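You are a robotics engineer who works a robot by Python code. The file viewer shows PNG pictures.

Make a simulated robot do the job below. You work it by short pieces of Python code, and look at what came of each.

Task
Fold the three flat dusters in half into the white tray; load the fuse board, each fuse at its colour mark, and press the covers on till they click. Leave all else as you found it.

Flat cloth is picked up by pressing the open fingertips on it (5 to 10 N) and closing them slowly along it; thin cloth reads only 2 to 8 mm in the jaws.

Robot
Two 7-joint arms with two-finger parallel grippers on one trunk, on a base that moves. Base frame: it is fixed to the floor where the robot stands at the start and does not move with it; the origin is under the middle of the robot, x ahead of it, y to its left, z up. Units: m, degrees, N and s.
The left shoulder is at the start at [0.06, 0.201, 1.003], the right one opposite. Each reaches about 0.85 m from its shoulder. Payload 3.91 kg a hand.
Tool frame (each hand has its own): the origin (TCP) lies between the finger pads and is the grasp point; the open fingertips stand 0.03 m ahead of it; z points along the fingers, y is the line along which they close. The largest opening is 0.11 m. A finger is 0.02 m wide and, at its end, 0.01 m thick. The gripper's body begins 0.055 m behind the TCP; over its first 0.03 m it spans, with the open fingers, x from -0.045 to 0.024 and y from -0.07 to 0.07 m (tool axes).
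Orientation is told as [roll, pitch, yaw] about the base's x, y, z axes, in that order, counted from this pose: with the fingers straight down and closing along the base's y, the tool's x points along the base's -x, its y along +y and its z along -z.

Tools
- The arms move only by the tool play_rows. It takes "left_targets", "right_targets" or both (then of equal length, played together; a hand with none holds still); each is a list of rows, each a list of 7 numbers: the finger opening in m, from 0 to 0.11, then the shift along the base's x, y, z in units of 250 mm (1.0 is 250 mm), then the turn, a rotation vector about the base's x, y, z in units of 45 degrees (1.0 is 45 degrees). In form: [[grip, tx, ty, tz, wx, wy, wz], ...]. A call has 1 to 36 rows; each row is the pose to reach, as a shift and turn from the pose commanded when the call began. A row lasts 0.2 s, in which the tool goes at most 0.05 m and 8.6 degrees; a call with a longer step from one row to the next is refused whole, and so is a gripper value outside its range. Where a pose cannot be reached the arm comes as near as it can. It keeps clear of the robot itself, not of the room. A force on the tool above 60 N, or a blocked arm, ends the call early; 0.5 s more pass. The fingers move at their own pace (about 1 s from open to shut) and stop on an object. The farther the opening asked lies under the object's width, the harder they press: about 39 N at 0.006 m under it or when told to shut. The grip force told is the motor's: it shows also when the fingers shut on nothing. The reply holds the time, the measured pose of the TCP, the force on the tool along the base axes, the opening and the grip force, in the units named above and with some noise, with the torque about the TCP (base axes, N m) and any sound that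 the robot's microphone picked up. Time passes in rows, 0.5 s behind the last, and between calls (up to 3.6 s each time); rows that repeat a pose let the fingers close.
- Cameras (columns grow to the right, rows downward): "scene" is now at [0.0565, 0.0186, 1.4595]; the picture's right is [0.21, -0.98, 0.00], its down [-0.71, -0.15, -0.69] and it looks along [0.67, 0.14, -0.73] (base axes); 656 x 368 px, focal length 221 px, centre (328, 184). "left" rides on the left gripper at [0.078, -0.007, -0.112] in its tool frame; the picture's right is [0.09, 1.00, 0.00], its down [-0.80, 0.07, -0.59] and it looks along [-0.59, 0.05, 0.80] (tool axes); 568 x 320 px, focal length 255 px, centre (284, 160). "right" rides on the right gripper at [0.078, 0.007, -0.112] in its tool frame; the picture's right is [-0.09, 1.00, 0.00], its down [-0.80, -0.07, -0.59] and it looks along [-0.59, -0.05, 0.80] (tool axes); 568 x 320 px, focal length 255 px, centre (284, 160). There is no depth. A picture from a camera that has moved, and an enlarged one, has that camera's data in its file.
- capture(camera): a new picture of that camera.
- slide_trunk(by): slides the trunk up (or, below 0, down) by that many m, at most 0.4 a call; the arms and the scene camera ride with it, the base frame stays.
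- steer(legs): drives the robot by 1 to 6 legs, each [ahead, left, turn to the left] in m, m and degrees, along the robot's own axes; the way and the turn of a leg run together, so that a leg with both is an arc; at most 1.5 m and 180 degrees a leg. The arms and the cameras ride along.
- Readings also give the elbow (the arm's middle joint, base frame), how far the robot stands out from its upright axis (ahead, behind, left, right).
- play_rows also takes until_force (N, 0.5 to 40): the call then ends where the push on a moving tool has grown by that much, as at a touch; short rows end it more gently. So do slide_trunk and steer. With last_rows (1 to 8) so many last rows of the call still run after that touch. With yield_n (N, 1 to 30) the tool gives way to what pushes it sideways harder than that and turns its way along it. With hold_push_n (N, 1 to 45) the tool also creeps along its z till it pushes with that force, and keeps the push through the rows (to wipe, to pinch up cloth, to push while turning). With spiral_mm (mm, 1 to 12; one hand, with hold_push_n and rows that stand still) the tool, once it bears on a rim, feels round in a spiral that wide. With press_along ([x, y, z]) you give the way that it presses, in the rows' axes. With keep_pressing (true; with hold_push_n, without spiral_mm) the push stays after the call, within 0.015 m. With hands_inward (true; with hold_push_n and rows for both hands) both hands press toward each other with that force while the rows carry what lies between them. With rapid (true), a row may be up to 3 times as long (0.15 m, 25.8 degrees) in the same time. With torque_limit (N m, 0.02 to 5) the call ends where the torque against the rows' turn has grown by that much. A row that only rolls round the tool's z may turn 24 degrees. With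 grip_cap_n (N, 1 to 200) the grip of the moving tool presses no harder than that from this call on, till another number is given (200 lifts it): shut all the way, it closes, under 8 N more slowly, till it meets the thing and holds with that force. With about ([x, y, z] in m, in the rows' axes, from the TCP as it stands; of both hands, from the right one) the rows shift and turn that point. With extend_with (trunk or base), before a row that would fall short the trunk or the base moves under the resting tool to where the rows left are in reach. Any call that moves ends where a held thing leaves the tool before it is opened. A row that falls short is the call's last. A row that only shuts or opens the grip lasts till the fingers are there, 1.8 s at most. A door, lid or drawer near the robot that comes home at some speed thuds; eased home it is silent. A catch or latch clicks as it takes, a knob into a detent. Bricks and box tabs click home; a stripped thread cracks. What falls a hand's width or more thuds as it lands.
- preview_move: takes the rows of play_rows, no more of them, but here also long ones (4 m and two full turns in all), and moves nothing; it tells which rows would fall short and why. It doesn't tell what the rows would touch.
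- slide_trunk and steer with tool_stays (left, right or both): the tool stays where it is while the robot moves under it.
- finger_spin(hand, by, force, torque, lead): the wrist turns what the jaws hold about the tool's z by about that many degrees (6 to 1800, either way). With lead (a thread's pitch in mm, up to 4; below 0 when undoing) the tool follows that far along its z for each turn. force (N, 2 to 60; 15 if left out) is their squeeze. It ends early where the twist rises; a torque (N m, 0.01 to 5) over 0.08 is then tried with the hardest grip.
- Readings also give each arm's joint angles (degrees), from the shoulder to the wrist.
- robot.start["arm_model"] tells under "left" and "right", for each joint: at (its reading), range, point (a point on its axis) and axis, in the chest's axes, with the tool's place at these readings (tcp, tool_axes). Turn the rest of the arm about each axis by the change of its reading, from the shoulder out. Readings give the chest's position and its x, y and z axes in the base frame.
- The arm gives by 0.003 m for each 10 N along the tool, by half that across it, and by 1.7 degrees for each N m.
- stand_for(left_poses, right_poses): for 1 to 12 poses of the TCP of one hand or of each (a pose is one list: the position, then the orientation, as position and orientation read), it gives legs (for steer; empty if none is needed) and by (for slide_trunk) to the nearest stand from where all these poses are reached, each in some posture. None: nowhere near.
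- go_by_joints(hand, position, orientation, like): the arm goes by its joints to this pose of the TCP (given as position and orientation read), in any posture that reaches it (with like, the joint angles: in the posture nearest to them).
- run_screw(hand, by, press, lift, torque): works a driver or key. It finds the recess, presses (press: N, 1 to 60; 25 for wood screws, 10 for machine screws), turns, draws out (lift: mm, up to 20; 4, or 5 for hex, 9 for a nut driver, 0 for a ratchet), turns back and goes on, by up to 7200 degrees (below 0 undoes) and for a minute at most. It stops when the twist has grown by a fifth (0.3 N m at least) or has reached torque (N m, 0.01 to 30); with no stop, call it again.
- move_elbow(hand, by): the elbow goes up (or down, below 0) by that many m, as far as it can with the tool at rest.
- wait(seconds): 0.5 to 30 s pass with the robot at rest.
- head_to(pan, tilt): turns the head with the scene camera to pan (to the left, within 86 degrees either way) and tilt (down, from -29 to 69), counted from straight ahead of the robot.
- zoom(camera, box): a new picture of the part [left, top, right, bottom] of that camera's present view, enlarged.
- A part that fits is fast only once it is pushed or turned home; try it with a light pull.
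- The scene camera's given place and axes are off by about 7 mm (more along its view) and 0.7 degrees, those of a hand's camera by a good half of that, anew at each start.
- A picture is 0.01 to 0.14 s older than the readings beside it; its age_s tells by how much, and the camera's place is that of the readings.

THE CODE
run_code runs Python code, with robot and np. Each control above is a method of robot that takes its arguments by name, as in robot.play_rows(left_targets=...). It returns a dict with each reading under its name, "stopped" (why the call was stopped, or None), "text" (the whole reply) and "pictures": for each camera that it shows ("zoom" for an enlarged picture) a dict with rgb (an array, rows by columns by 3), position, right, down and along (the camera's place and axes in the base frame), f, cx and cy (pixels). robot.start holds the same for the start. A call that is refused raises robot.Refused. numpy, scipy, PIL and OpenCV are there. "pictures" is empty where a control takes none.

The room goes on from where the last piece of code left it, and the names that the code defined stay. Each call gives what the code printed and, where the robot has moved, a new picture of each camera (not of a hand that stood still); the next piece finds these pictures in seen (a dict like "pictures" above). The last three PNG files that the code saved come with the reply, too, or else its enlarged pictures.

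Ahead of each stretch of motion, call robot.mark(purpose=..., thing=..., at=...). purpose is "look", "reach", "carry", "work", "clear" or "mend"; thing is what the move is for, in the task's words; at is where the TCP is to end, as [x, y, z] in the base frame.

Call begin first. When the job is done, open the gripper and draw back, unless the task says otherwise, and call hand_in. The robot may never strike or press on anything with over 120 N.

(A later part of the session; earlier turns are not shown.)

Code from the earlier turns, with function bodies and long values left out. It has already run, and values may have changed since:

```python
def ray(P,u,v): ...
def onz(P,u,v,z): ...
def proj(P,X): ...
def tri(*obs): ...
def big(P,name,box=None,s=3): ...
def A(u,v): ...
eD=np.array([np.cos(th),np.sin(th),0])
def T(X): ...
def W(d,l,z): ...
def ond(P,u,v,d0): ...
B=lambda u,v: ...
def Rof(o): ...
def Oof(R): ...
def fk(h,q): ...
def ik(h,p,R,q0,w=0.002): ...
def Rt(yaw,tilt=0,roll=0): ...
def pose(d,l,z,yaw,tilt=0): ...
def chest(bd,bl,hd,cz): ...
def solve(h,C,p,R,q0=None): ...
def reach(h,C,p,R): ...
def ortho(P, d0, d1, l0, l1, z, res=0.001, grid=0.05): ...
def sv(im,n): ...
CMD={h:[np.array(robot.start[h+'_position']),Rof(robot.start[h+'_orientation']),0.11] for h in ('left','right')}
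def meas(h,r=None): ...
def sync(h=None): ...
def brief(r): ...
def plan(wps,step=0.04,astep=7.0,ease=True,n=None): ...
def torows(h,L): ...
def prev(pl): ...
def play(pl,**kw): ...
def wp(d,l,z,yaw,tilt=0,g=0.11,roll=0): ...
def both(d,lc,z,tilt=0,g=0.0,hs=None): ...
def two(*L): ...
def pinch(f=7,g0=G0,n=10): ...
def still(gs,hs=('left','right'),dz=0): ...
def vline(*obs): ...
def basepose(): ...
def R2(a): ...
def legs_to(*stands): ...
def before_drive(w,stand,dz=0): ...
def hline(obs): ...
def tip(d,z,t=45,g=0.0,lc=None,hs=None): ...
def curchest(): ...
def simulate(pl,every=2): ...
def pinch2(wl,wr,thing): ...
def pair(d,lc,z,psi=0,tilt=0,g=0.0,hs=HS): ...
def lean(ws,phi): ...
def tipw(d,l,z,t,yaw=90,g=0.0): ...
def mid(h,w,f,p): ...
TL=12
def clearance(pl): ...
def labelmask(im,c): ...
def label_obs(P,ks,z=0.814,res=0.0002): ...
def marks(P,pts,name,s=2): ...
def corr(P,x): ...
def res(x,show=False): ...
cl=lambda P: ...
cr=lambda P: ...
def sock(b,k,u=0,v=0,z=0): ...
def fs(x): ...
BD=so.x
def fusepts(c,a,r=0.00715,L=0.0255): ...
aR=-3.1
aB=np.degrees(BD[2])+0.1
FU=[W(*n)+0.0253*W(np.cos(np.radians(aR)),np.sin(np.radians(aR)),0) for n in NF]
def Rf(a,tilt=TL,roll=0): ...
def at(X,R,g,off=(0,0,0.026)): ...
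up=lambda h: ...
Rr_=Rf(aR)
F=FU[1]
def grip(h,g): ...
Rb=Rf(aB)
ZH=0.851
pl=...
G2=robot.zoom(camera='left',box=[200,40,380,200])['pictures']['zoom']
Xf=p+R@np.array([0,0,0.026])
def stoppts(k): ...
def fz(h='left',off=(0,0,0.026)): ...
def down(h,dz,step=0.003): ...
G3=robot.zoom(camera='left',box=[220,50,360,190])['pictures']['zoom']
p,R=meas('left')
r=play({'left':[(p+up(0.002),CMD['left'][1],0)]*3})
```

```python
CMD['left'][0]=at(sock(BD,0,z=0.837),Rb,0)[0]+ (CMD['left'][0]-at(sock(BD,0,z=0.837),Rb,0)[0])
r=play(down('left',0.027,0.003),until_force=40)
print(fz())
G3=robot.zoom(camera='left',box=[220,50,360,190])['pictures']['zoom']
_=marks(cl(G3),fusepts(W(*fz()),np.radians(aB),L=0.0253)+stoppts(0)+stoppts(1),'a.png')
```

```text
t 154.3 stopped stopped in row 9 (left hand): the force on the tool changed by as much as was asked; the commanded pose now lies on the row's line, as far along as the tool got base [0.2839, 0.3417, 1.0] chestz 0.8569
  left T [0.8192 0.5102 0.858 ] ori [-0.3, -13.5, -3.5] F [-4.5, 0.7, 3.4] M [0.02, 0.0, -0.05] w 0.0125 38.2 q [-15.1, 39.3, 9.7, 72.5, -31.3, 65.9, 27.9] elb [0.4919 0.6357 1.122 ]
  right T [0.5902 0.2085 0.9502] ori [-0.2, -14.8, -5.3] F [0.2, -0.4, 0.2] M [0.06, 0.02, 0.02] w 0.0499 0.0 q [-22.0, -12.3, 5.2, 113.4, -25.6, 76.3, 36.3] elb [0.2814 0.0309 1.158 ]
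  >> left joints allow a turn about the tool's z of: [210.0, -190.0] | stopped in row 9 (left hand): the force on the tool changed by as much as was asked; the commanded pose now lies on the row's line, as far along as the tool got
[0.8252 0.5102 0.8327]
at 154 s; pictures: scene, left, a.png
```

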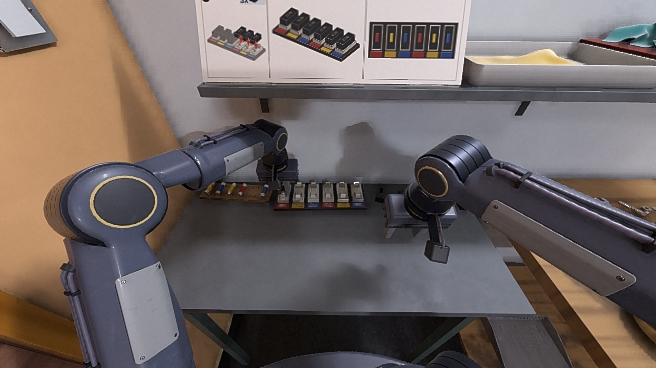

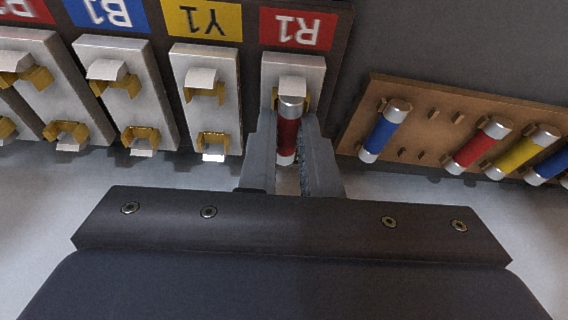

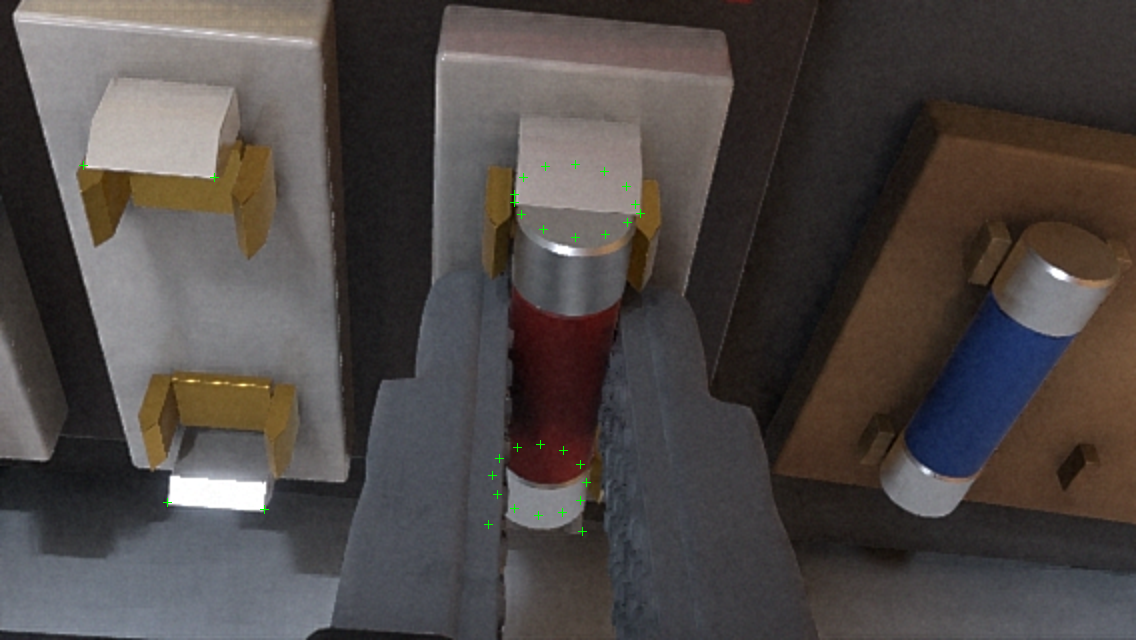

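```python
G3s=robot.zoom(camera='scene',box=[265,170,320,205])['pictures']['zoom']
p,R=meas('left'); 
r=play({'left':[(p+up(0.001*(i+1)),R,0) for i in range(6)]},until_force=9)
print(fz())
G4=robot.zoom(camera='left',box=[220,50,360,190])['pictures']['zoom']
_=marks(cl(G4),fusepts(sock(BD,0,z=0.835),np.radians(aB),L=0.0253)+stoppts(0)+stoppts(1),'a.png')
G4s=robot.zoom(camera='scene',box=[265,170,320,205])['pictures']['zoom']
sv(np.hstack([G3s['rgb'],G4s['rgb']]),'b.png')
```

```text
t 155.7 stopped None base [0.2839, 0.3418, 1.0] chestz 0.8572
  left T [0.8192 0.5103 0.8616] ori [-0.3, -13.4, -3.4] F [-2.7, 0.4, -1.2] M [0.0, 0.07, -0.02] w 0.0125 38.9 q [-15.2, 39.1, 9.7, 72.1, -31.1, 66.5, 27.8] elb [0.4909 0.6356 1.123 ]
  right T [0.5902 0.2083 0.9497] ori [-0.2, -14.8, -5.3] F [0.2, -0.3, 0.3] M [0.04, 0.03, 0.01] w 0.0499 0.2 q [-22.0, -12.4, 5.2, 113.6, -25.6, 76.2, 36.3] elb [0.2804 0.0308 1.158 ]
  >> left joints allow a turn about the tool's z of: [210.0, -190.0]
[0.8253 0.5104 0.8363]
at 156 s; pictures: scene, left, a.png, b.png
```

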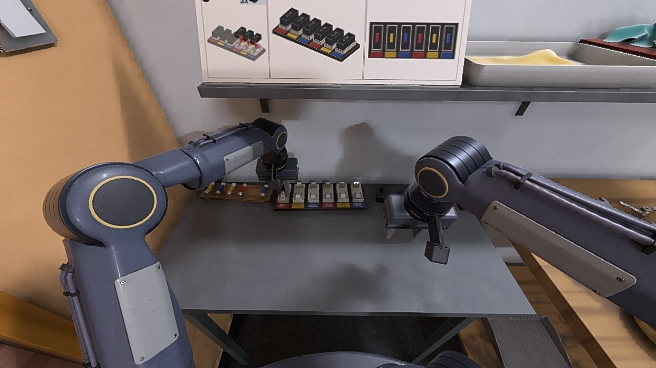

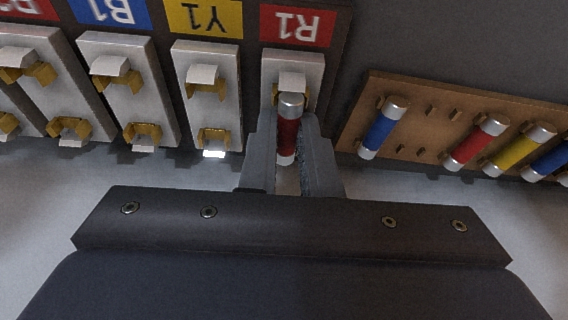

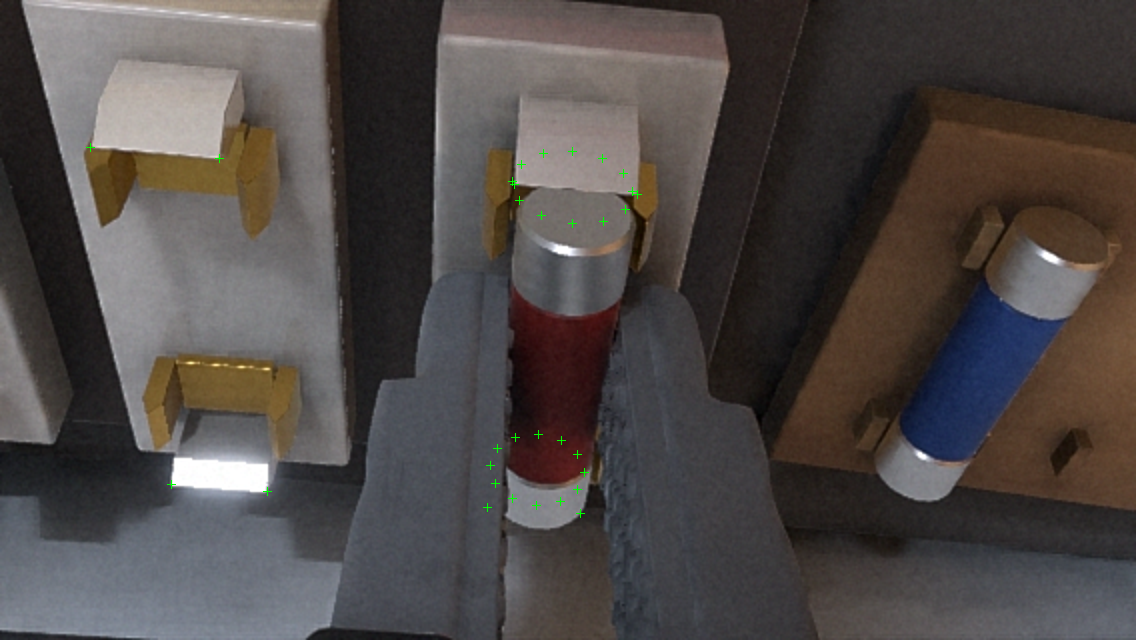

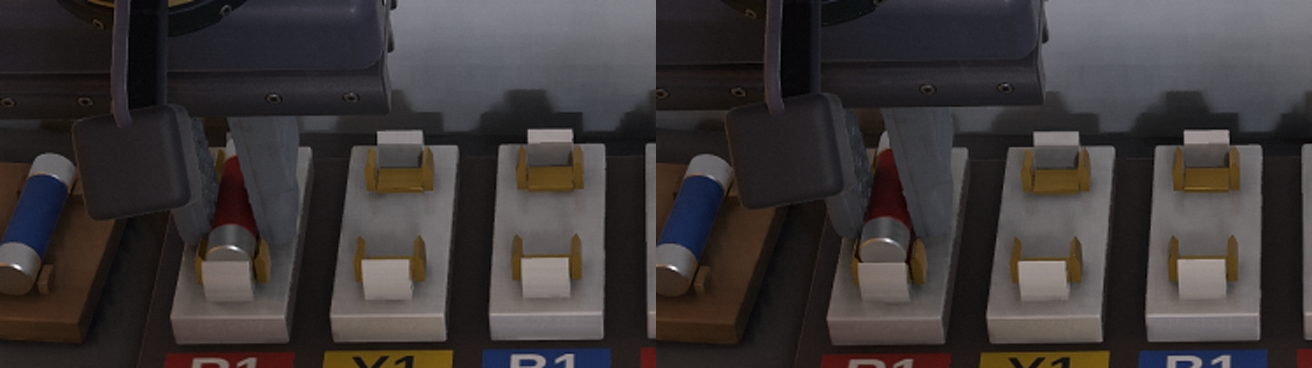

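```python
EDGE=(0.008,0,0.03)   # lower edge of the shut fingertips
r=play({'left':[at(sock(BD,0,z=0.8355),Rb,0),at(sock(BD,0,z=0.8335),Rb,0),at(sock(BD,0,z=0.8335),Rb,0.02)]})
pl=plan({'left':[at(sock(BD,0,z=0.849),Rb,0.02,EDGE)]},step=0.008)
pl['left'].append(at(sock(BD,0,z=0.849),Rb,0.0,EDGE))
r=play(pl)
G5=robot.zoom(camera='left',box=[220,50,360,190])['pictures']['zoom']
_=marks(cl(G5),fusepts(sock(BD,0,z=0.8346),np.radians(aB),L=0.0253)+stoppts(0)+stoppts(1),'a.png')
G5s=robot.zoom(camera='scene',box=[265,170,320,205])['pictures']['zoom']; sv(G5s['rgb'],'b.png')
```

```text
t 156.8 stopped None base [0.2839, 0.3418, 1.0] chestz 0.8572
  left T [0.8206 0.5099 0.858 ] ori [-0.2, -12.3, -2.9] F [0.0, -1.0, 2.1] M [-0.03, -0.03, -0.01] w 0.0203 0.2 q [-15.1, 40.1, 9.6, 71.0, -30.7, 67.6, 27.8] elb [0.4952 0.633  1.12  ]
  right T [0.5904 0.2081 0.9494] ori [-0.2, -14.8, -5.3] F [0.1, -0.4, 0.3] M [0.06, 0.02, 0.01] w 0.0499 0.1 q [-22.0, -12.4, 5.2, 113.6, -25.6, 76.1, 36.3] elb [0.2804 0.0308 1.158 ]
  >> left joints allow a turn about the tool's z of: [210.0, -190.0]
t 158.6 stopped None base [0.2839, 0.3418, 1.0] chestz 0.8572
  left T [0.8274 0.5101 0.879 ] ori [-0.2, -12.2, -3.0] F [-0.3, 0.2, -0.3] M [-0.03, -0.05, -0.01] w 0.0 27.1 q [-15.8, 40.6, 9.8, 66.3, -30.1, 71.7, 26.3] elb [0.4974 0.6302 1.119 ]
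  right T [0.5903 0.2082 0.9494] ori [-0.2, -14.8, -5.3] F [-0.1, -0.5, 0.2] M [0.06, -0.01, 0.02] w 0.0499 0.0 q [-22.0, -12.4, 5.2, 113.6, -25.6, 76.2, 36.3] elb [0.2805 0.0298 1.158 ]
  >> left joints allow a turn about the tool's z of: [210.0, -190.0]
at 159 s; pictures: scene, left, a.png, b.png
```

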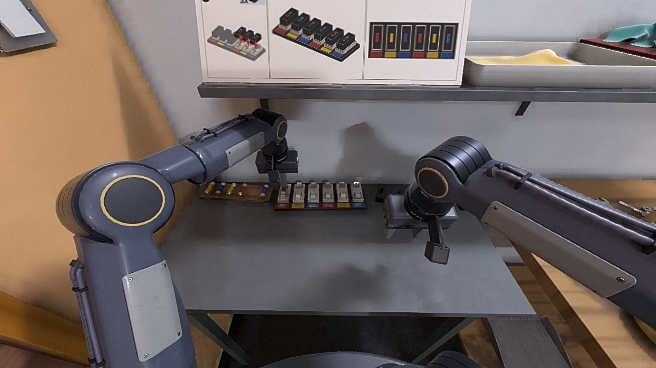

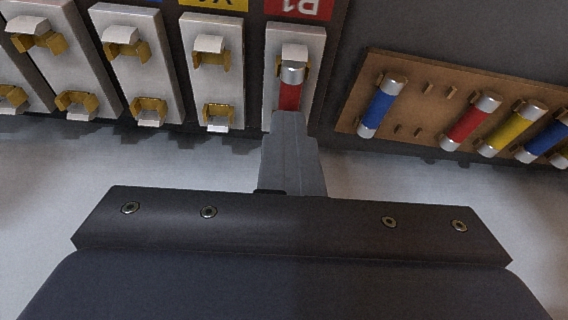

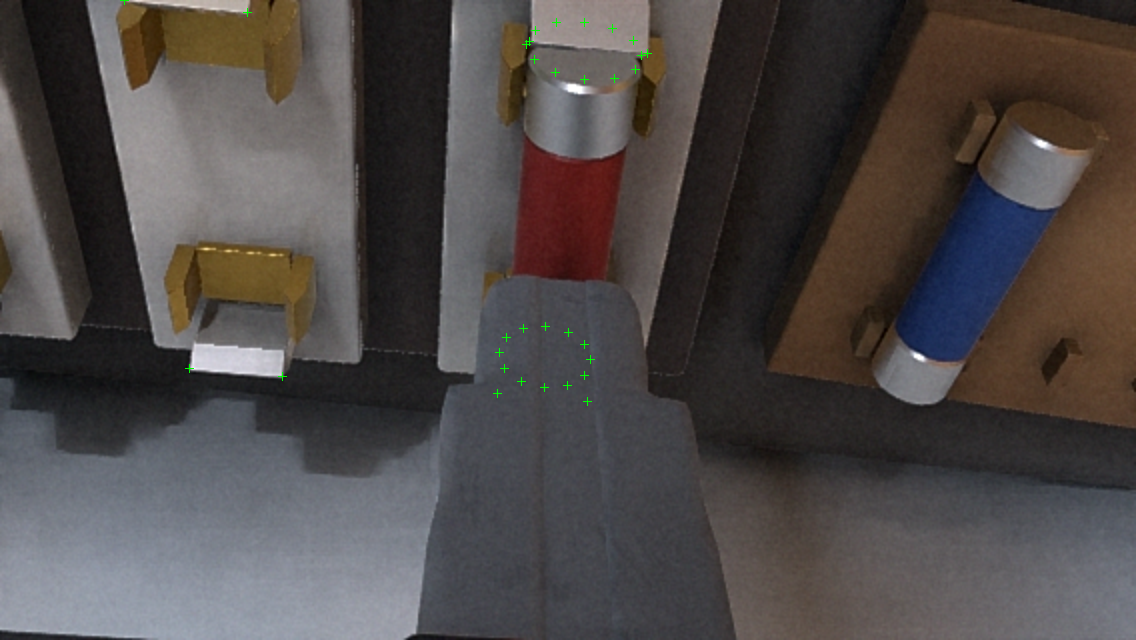

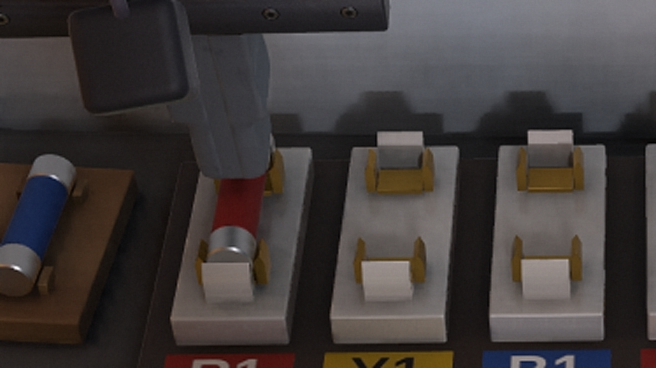

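```python
r=play(down('left',0.033,0.003),until_force=40)
print(fz(off=EDGE))
G6=robot.zoom(camera='left',box=[220,50,360,190])['pictures']['zoom']
_=marks(cl(G6),fusepts(sock(BD,0,z=0.8346),np.radians(aB),L=0.0253)+stoppts(0)+stoppts(1),'a.png')
G6s=robot.zoom(camera='scene',box=[265,170,320,205])['pictures']['zoom']; sv(np.hstack([G5s['rgb'],G6s['rgb']]),'b.png')
```

```text
t 161.2 stopped stopped in row 11 (left hand): the force on the tool changed by as much as was asked; the commanded pose now lies on the row's line, as far along as the tool got base [0.284, 0.3417, 1.0] chestz 0.8568
  left T [0.8283 0.5098 0.8735] ori [-0.3, -12.9, -2.9] F [0.6, 0.1, 4.5] M [-0.03, -0.06, 0.0] w 0.0 27.1 q [-15.8, 40.5, 9.4, 67.4, -30.3, 70.0, 26.6] elb [0.4974 0.6302 1.119 ]
  right T [0.5906 0.2081 0.9496] ori [-0.2, -14.8, -5.3] F [0.0, -0.4, 0.3] M [0.06, 0.0, 0.02] w 0.0499 0.1 q [-22.0, -12.3, 5.2, 113.5, -25.6, 76.3, 36.2] elb [0.2814 0.0309 1.158 ]
  >> left joints allow a turn about the tool's z of: [210.0, -190.0] | stopped in row 11 (left hand): the force on the tool changed by as much as was asked; the commanded pose now lies on the row's line, as far along as the tool got
[0.8272 0.5096 0.8425]
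at 161 s; pictures: scene, left, a.png, b.png
```

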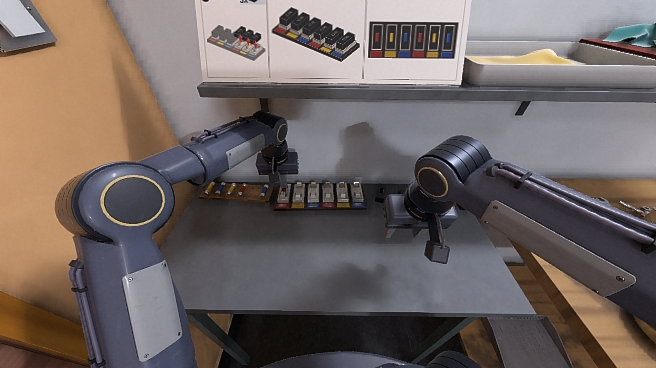

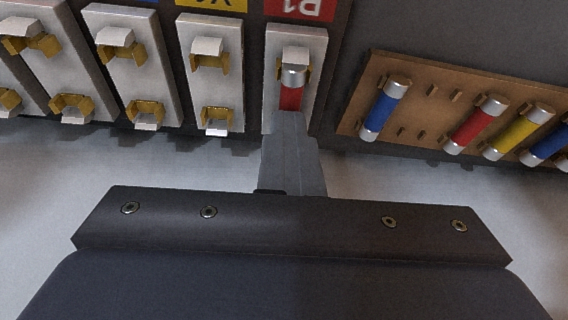

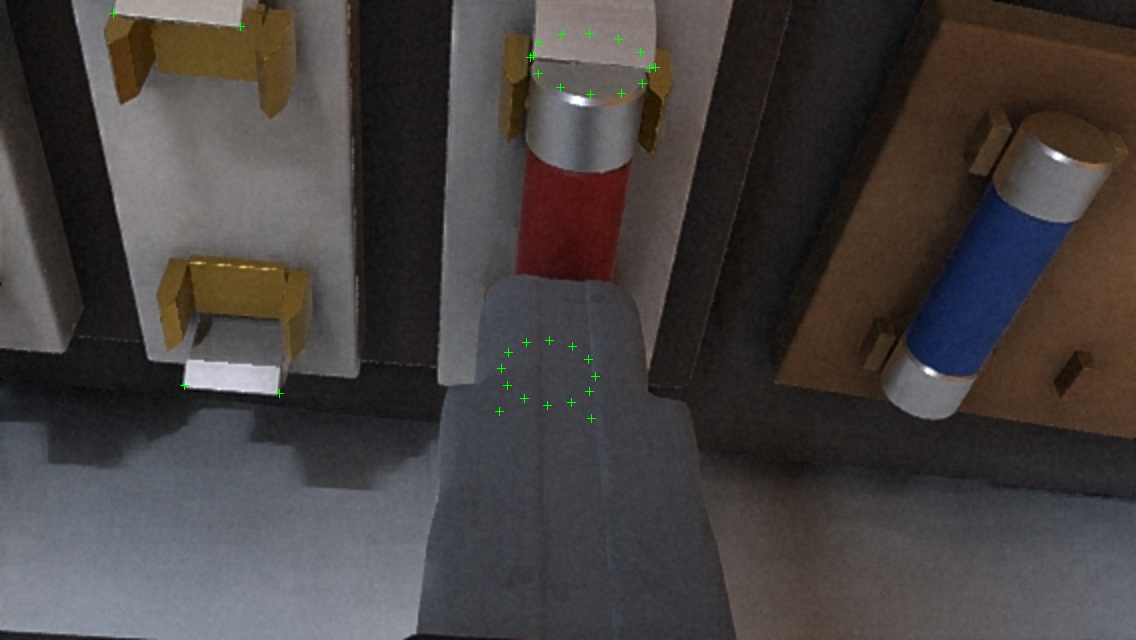

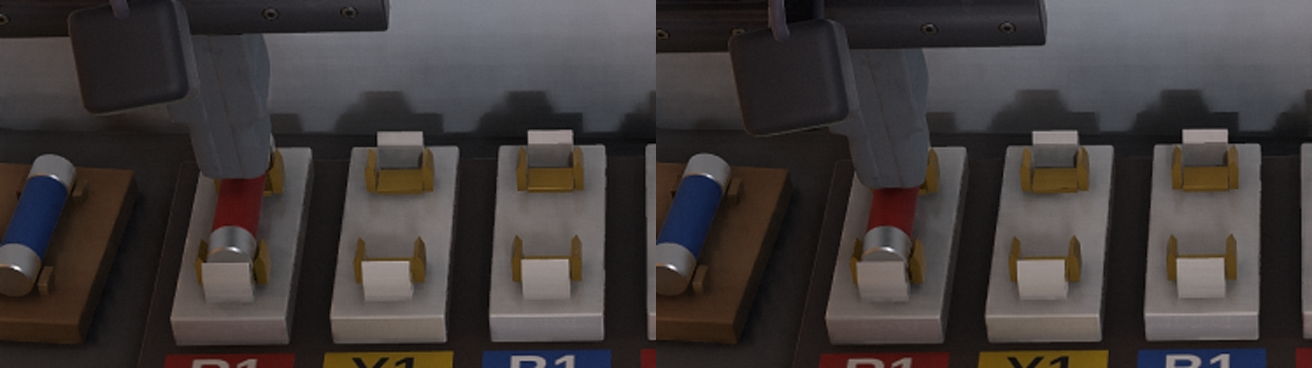

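```python
print(r.keys()); print(r['text'])
a=robot.zoom(camera='left',box=[185,85,255,140])['pictures']['zoom']; big(a,'a.png',None,2); C1=a
a=robot.zoom(camera='left',box=[0,10,130,125])['pictures']['zoom']; big(a,'b.png',None,2); C2=a
a=robot.zoom(camera='right',box=[470,130,560,200])['pictures']['zoom']; big(a,'c.png',None,2); C3=a
```

```text
dict_keys(['stopped', 'text', 'time_s', 'left_position', 'left_orientation', 'left_force', 'left_moment', 'left_gripper_width', 'left_gripper_force', 'left_joint angles', 'left_elbow', 'right_position', 'right_orientation', 'right_force', 'right_moment', 'right_gripper_width', 'right_gripper_force', 'right_joint angles', 'right_elbow', "left joints allow a turn about the tool's z of", 'trunk travel left (down, up)', 'robot x, y, heading', 'stands out', 'chest position', 'chest axes', 'head pan, tilt', 'stopped in row 11 (left hand)', 'pictures'])
time_s: 161.2
left_position: [0.8715, 0.4319, 0.8735]
left_orientation: [-0.3, -12.9, -2.9]
left_force: [0.6, 0.1, 4.5]
left_moment: [-0.03, -0.06, 0.0]
left_gripper_width: 0.0
left_gripper_force: 27.1
left_joint angles: [-15.8, 40.5, 9.4, 67.4, -30.3, 70.0, 26.6]
left_elbow: [0.553, 0.582, 1.119]
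right_position: [0.6072, 0.1532, 0.9496]
right_orientation: [-0.2, -14.8, -5.3]
right_force: [0.0, -0.4, 0.3]
right_moment: [0.06, 0.0, 0.02]
right_gripper_width: 0.0499
right_gripper_force: 0.1
right_joint angles: [-22.0, -12.3, 5.2, 113.5, -25.6, 76.3, 36.2]
right_elbow: [0.283, 0.005, 1.158]
left joints allow a turn about the tool's z of: [210.0, -190.0]
trunk travel left (down, up): [-0.302, 0.288]
robot x, y, heading: [0.284, 0.3417, 1.0]
stands out: [0.62, 0.29, 0.31, 0.41]
chest position: [0.286, 0.3443, 0.8568]
chest axes: [[0.9999, 0.0141, -0.0013], [-0.0141, 0.9999, 0.0004], [0.0013, -0.0004, 1.0]]
head pan, tilt: [-5.1, 42.0]
stopped in row 11 (left hand): the force on the tool changed by as much as was asked; the commanded pose now lies on the row's line, as far along as the tool got
at 161 s; pictures: a.png, b.png, c.png
```

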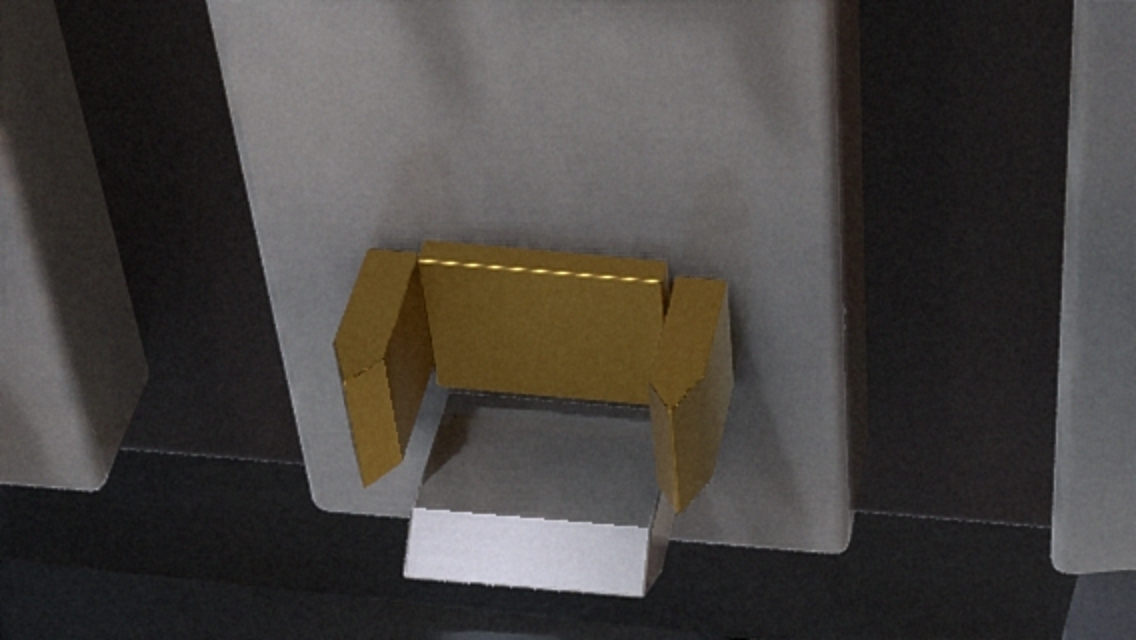

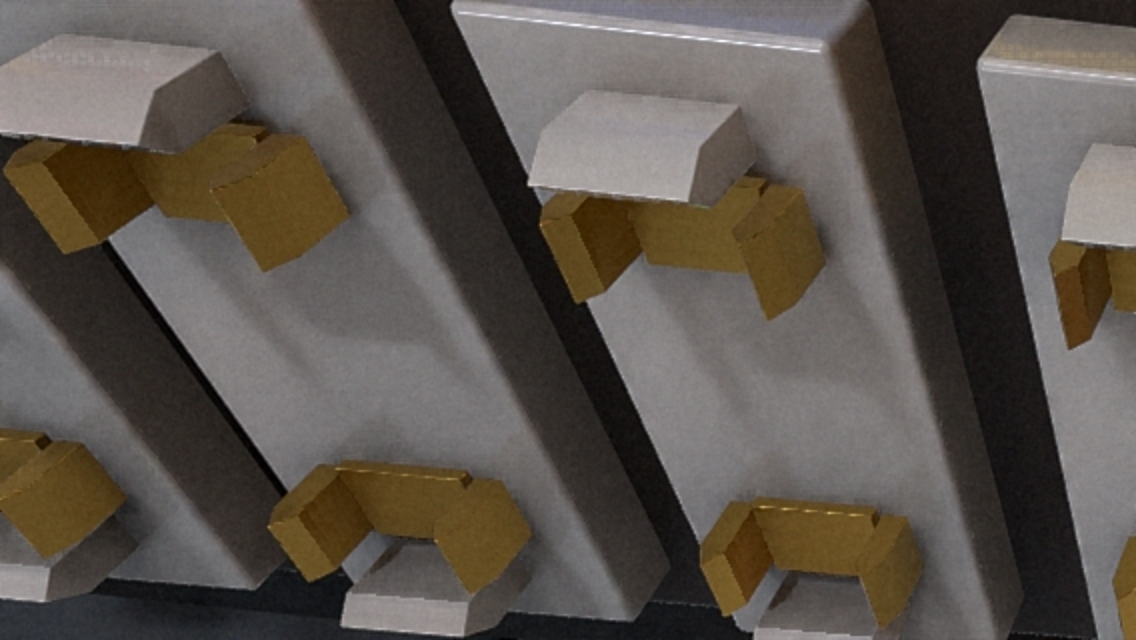

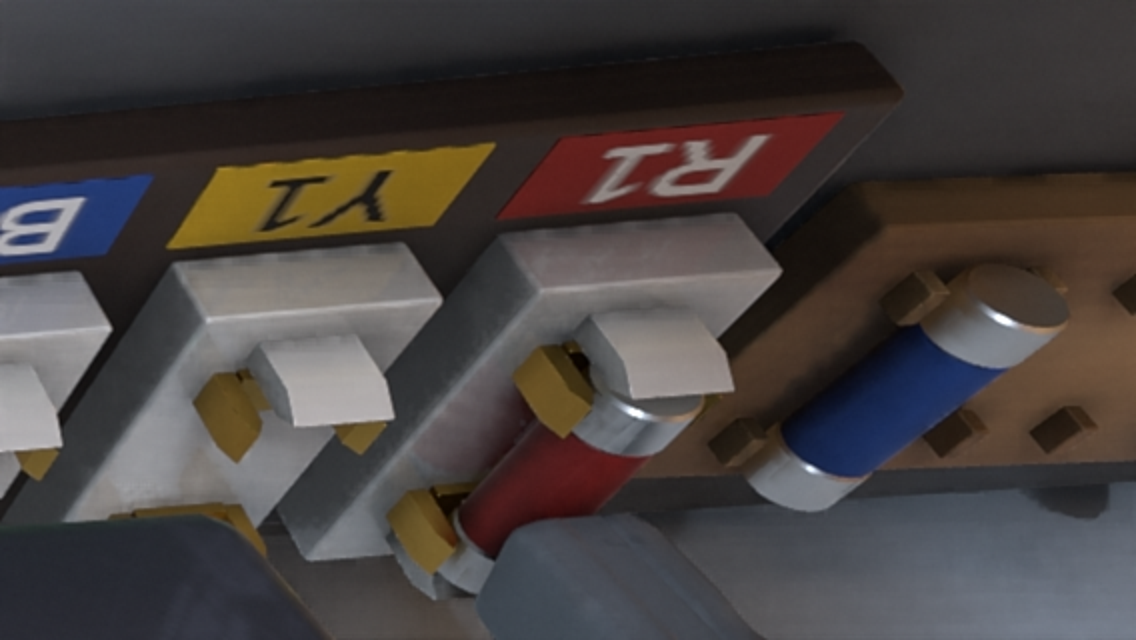

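```python
r=play({'left':[(CMD['left'][0],CMD['left'][1],0)]*8},hold_push_n=44)
print(fz(off=EDGE)); print([l for l in r['text'].split('\n') if 'mean' in l])
pl=plan({'left':[at(sock(BD,0,z=0.848),Rb,0.0,EDGE)]},step=0.01,ease=False)
pl['left']+=[at(sock(BD,0,z=0.848),Rb,0.024,EDGE),at(sock(BD,0,z=0.842),Rb,0.024),at(sock(BD,0,z=0.8352),Rb,0.024),at(sock(BD,0,z=0.8352),Rb,0.0)]
r=play(pl)
r=play({'left':[at(sock(BD,0,z=0.8352+0.001*(i+1)),Rb,0.0) for i in range(3)]})
print(fz())
```

```text
t 163.0 stopped None base [0.2838, 0.3418, 1.0] chestz 0.8574
  left T [0.8281 0.51   0.8729] ori [-0.4, -13.0, -2.9] F [-7.9, 3.7, 43.0] M [0.1, 0.32, -0.02] w 0.0 25.9 q [-15.7, 41.0, 9.3, 67.0, -30.1, 69.7, 26.4] elb [0.4995 0.6293 1.118 ]
  right T [0.5876 0.2079 0.95  ] ori [-0.1, -15.0, -5.3] F [0.0, -0.3, 0.3] M [0.05, 0.01, 0.01] w 0.0499 0.1 q [-22.0, -12.3, 5.1, 113.7, -25.6, 76.0, 36.3] elb [0.2814 0.0309 1.158 ]
  >> left joints allow a turn about the tool's z of: [210.0, -190.0]
[0.8271 0.5098 0.8419]
['left_mean force: [-5.44, 2.37, 33.02]', 'right_mean force: [-0.02, -0.29, 0.3]']
t 164.9 stopped None base [0.2839, 0.3419, 1.0] chestz 0.8575
  left T [0.8247 0.5094 0.8653] ori [0.0, -14.3, -3.5] F [4.2, 1.3, 50.1] M [0.08, -0.74, -0.03] w 0.0125 38.9 q [-15.8, 40.0, 8.9, 70.5, -31.1, 66.5, 27.3] elb [0.4943 0.6319 1.121 ]
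  right T [0.5881 0.2081 0.9495] ori [-0.1, -14.9, -5.3] F [0.2, -0.3, 0.3] M [0.04, 0.03, 0.01] w 0.0499 0.1 q [-22.0, -12.3, 5.1, 113.8, -25.6, 76.0, 36.3] elb [0.2814 0.0309 1.159 ]
  >> left joints allow a turn about the tool's z of: [210.0, -190.0]
t 165.7 stopped None base [0.2839, 0.3417, 1.0] chestz 0.8573
  left T [0.8248 0.5094 0.8652] ori [-0.1, -14.2, -3.4] F [4.0, 2.3, 44.1] M [0.04, -0.86, -0.03] w 0.0125 39.2 q [-15.7, 39.9, 8.9, 70.4, -30.9, 66.6, 27.2] elb [0.4943 0.6319 1.121 ]
  right T [0.5883 0.2078 0.9497] ori [-0.1, -14.9, -5.3] F [0.1, -0.5, 0.2] M [0.07, 0.01, 0.02] w 0.0499 0.0 q [-22.0, -12.3, 5.2, 113.7, -25.6, 76.1, 36.3] elb [0.2814 0.0309 1.158 ]
  >> left joints allow a turn about the tool's z of: [210.0, -190.0]
[0.8312 0.5096 0.84  ]
at 166 s; pictures: scene, left
```

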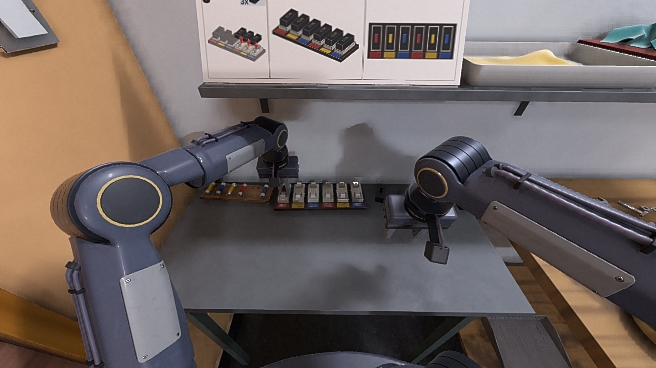

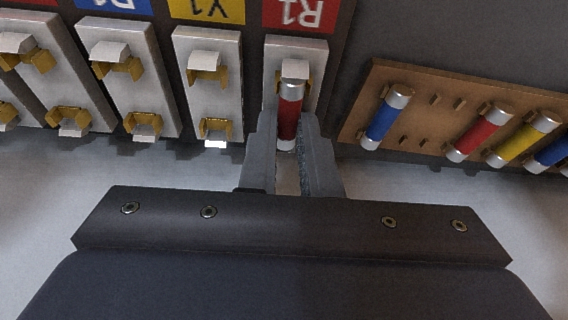

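```python
def rel(h,dps,gs,**kw):
    p,R,_=CMD[h]
    return play({h:[(p+np.array(dp),R,g) for dp,g in zip(dps,gs)]},**kw)
robot.mark(purpose='mend',thing='red fuse',at=list(meas('left')[0]))
back=-0.003*eD
r=rel('left',[up(0.006)+back/3,up(0.012)+back*2/3,up(0.018)+back],[0]*3)
print(fz())
```

```text
t 166.6 stopped None base [0.284, 0.3417, 1.0] chestz 0.8568
  left T [0.8243 0.5094 0.8654] ori [0.0, -13.0, -3.5] F [11.7, -2.1, 12.1] M [-0.05, -0.76, 0.0] w 0.0125 38.8 q [-15.9, 39.9, 8.9, 69.9, -30.4, 68.0, 26.9] elb [0.4943 0.6309 1.121 ]
  right T [0.5909 0.208  0.9494] ori [-0.1, -14.8, -5.3] F [0.1, -0.4, 0.1] M [0.06, 0.01, 0.02] w 0.0499 0.1 q [-22.0, -12.3, 5.2, 113.5, -25.6, 76.3, 36.3] elb [0.2814 0.0309 1.158 ]
  >> left joints allow a turn about the tool's z of: [210.0, -190.0]
[0.8301 0.5095 0.8401]
at 167 s; pictures: scene
```

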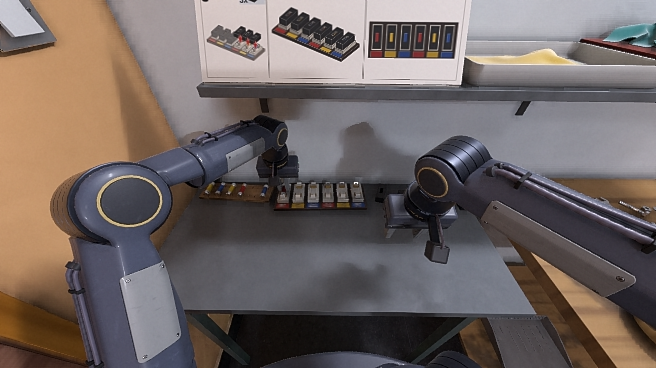

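```python
r=rel('left',[up(0.003)+0.003*eD,up(0.006)+0.005*eD,up(0.008)+0.005*eD],[0]*3)
print(fz())
G7=robot.zoom(camera='left',box=[180,20,380,180])['pictures']['zoom']
_=marks(cl(G7),fusepts(sock(BD,0,z=0.8352),np.radians(aB),L=0.0253)+stoppts(0)+stoppts(1),'a.png')
G7s=robot.zoom(camera='scene',box=[265,170,320,205])['pictures']['zoom']; sv(np.hstack([G5s['rgb'],G7s['rgb']]),'b.png')
```

```text
t 167.4 stopped None base [0.2838, 0.3418, 1.0] chestz 0.857
  left T [0.8252 0.5097 0.8661] ori [0.1, -11.3, -3.5] F [2.7, -0.6, -1.0] M [-0.06, -0.22, -0.01] w 0.0125 38.6 q [-15.9, 41.1, 9.0, 67.6, -29.7, 70.7, 26.0] elb [0.4996 0.6284 1.118 ]
  right T [0.5904 0.2083 0.9496] ori [-0.2, -14.8, -5.3] F [-0.1, -0.3, 0.1] M [0.04, -0.01, 0.01] w 0.0499 0.0 q [-22.0, -12.5, 5.2, 113.6, -25.6, 76.3, 36.3] elb [0.2805 0.0298 1.158 ]
  >> left joints allow a turn about the tool's z of: [210.0, -190.0]
[0.8303 0.5099 0.8406]
at 167 s; pictures: scene, a.png, b.png
```

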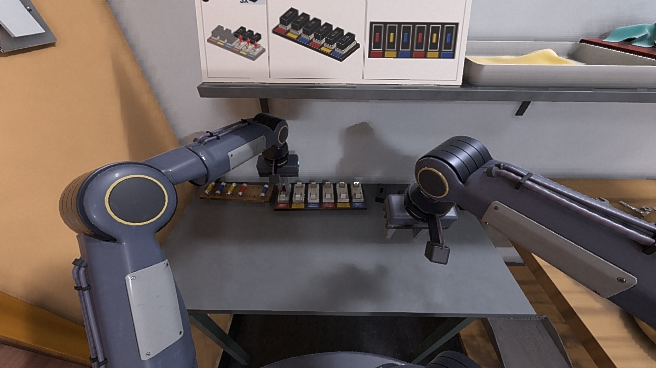

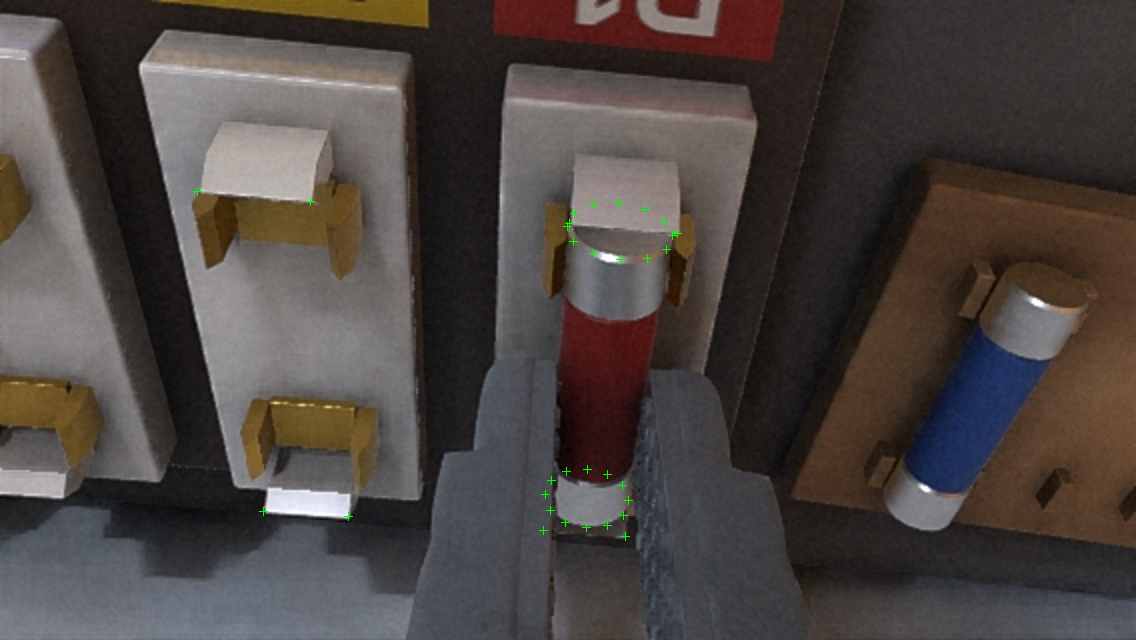

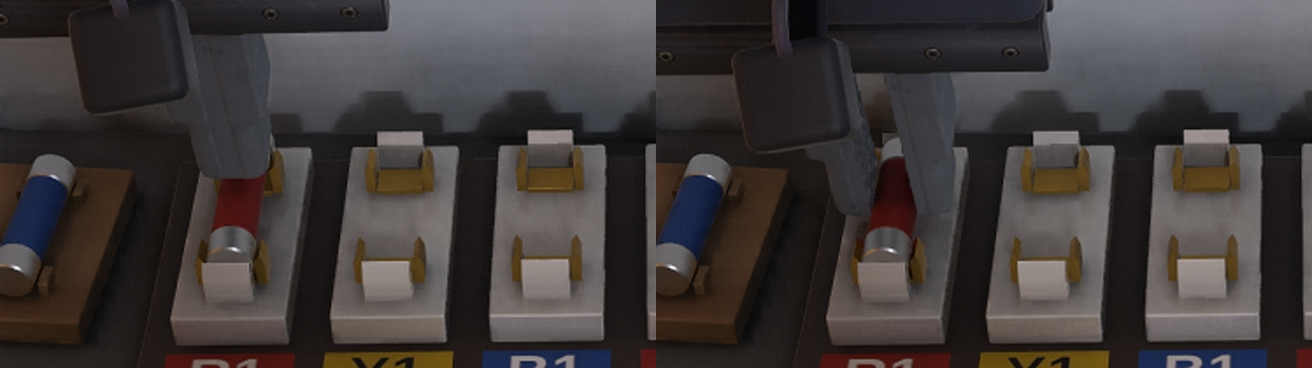

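```python
r=rel('left',[up(0.001)+0.0005*eD,up(0.0025)+0.001*eD,up(0.0025)+0.001*eD],[0]*3)
print(fz())
G8=robot.zoom(camera='left',box=[180,20,380,180])['pictures']['zoom']
_=marks(cl(G8),fusepts(sock(BD,0,z=0.8352),np.radians(aB),L=0.0253)+stoppts(0)+stoppts(1),'a.png')
G8s=robot.zoom(camera='scene',box=[265,170,320,205])['pictures']['zoom']; sv(np.hstack([G7s['rgb'],G8s['rgb']]),'b.png')
```

```text
t 168.2 stopped None base [0.2838, 0.3418, 1.0] chestz 0.8572
  left T [0.8253 0.5101 0.8695] ori [0.2, -11.0, -3.5] F [0.2, 0.2, -0.6] M [-0.02, -0.08, -0.02] w 0.0125 38.9 q [-16.0, 41.2, 9.0, 66.8, -29.6, 71.6, 25.7] elb [0.4996 0.6284 1.117 ]
  right T [0.5902 0.2084 0.9496] ori [-0.2, -14.8, -5.3] F [0.0, -0.3, 0.3] M [0.04, 0.01, 0.01] w 0.0499 0.1 q [-22.0, -12.5, 5.2, 113.7, -25.6, 76.2, 36.3] elb [0.2805 0.0298 1.158 ]
  >> left joints allow a turn about the tool's z of: [210.0, -190.0]
[0.8302 0.5103 0.844 ]
at 168 s; pictures: scene, left, a.png, b.png
```

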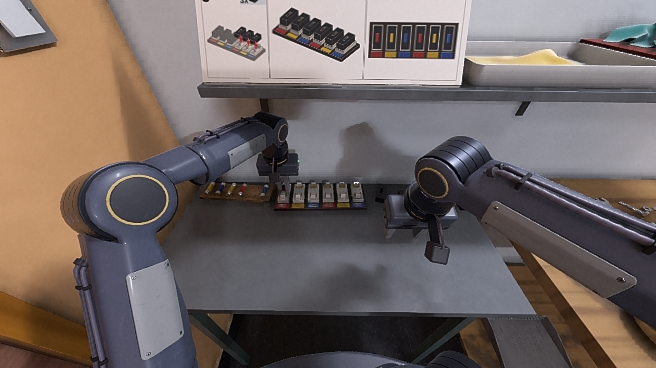

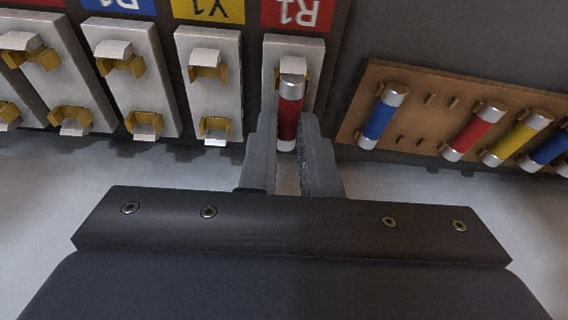

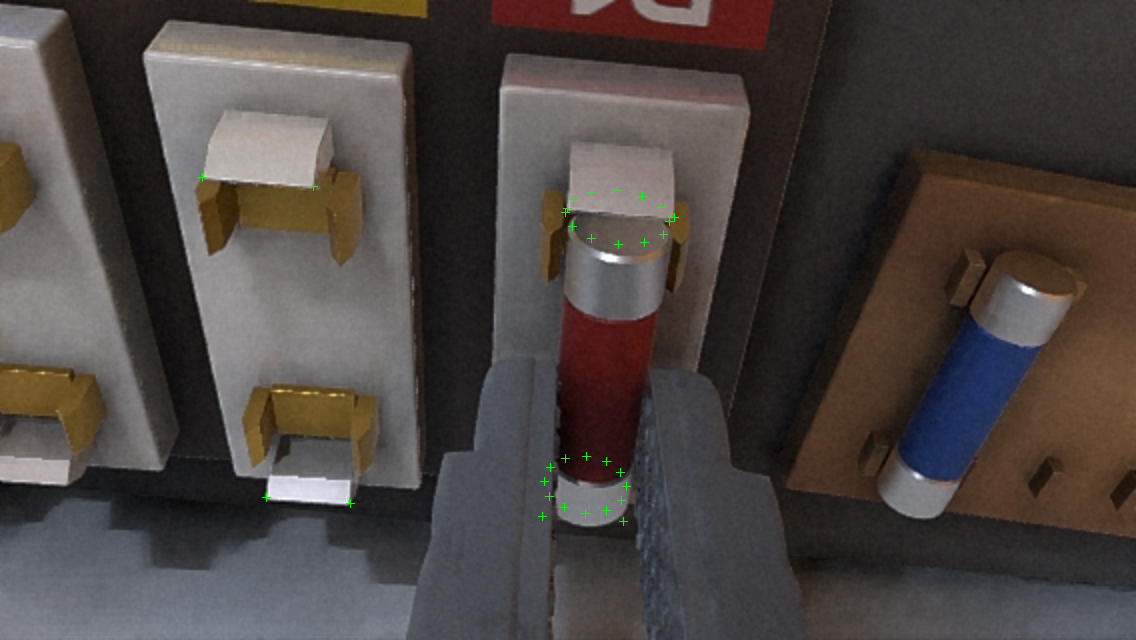

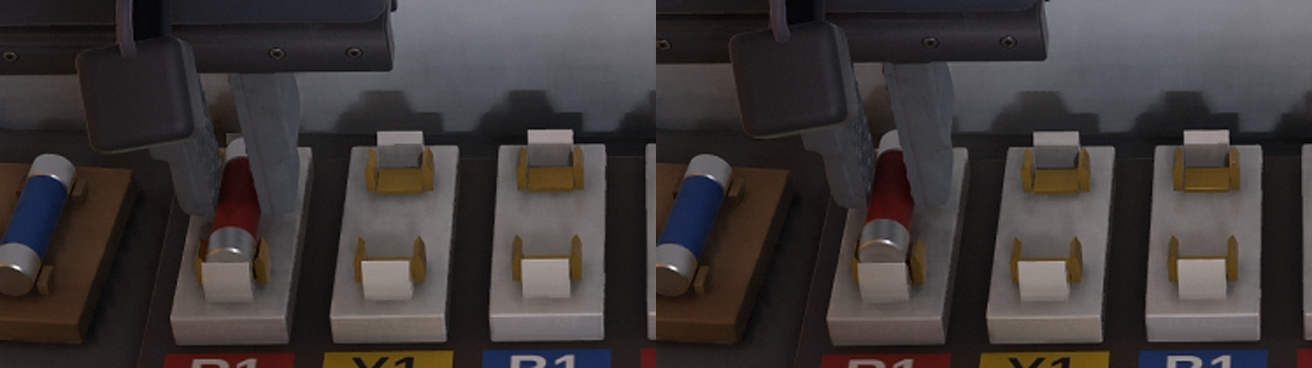

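```python
sync('left')
robot.mark(purpose='carry',thing='red fuse',at=list(CMD['left'][0]-up(0.004)))
r=rel('left',[up(-0.002),up(-0.0042),up(-0.0042)],[0,0,0.022])
ZS_=0.8352; ZU=0.857
def fetch(i,thing,roll=0,via=None):
    F=FU[i]; R=Rf(aR,TL,roll); p,R_,g=CMD['left']; X=p+R_@np.array([0,0,0.026]); t=T(X); f=T(F)
    robot.mark(purpose='reach',thing=thing,at=list(at(F,R,0)[0]))
    dirn=np.sign(f[1]-t[1])
    w=[at(W(t[0],t[1],ZU-0.003),R_,0.022),at(W(t[0]+0.001,t[1]+dirn*0.02,ZU+0.003),Rb,0.024),at(W(f[0]-0.002,f[1]-dirn*0.012,0.852),R,0.026),at(F+up(0.018),R,0.026),at(F,R,0.026)]
    pl=plan({'left':w},step=0.025); c=clearance(pl); assert c>0.012,c
    r=play(pl); assert not r['stopped']
    G=robot.zoom(camera='left',box=[180,20,380,180])['pictures']['zoom']
    im=marks(cl(G),fusepts(F,np.radians(aR),L=0.0253),None,1)
    return im
im=fetch(3,'yellow fuse'); sv(im,'a.png')
sv(robot.zoom(camera='scene',box=[265,170,375,232])['pictures']['zoom']['rgb'],'b.png')
```

```text
t 169.3 stopped None base [0.2839, 0.3418, 1.0] chestz 0.8572
  left T [0.8252 0.5104 0.866 ] ori [0.2, -11.0, -3.5] F [-0.2, 0.1, 0.0] M [-0.02, -0.03, -0.01] w 0.0226 0.0 q [-15.8, 41.3, 9.0, 67.3, -29.6, 71.1, 25.8] elb [0.5006 0.6284 1.117 ]
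  right T [0.5903 0.2084 0.9493] ori [-0.2, -14.8, -5.3] F [0.0, -0.2, 0.3] M [0.03, 0.0, 0.0] w 0.0499 0.1 q [-22.0, -12.4, 5.2, 113.7, -25.6, 76.1, 36.3] elb [0.2805 0.0298 1.158 ]
  >> left joints allow a turn about the tool's z of: [210.0, -190.0]
t 172.5 stopped None base [0.2839, 0.3418, 1.0] chestz 0.8572
  left T [0.8365 0.6888 0.8428] ori [-0.1, -12.1, -8.2] F [-0.5, 0.1, -0.3] M [-0.03, -0.07, -0.01] w 0.0254 0.0 q [4.0, 38.0, 8.5, 65.2, -25.4, 67.1, -1.0] elb [0.4858 0.7024 1.103 ]
  right T [0.5903 0.2088 0.9492] ori [-0.2, -14.8, -5.3] F [0.0, -0.3, 0.4] M [0.04, 0.01, 0.01] w 0.0499 0.2 q [-22.0, -12.4, 5.2, 113.7, -25.6, 76.1, 36.3] elb [0.2805 0.0298 1.158 ]
  >> left joints allow a turn about the tool's z of: [180.0, -210.0]
at 172 s; pictures: scene, left, a.png, b.png
```

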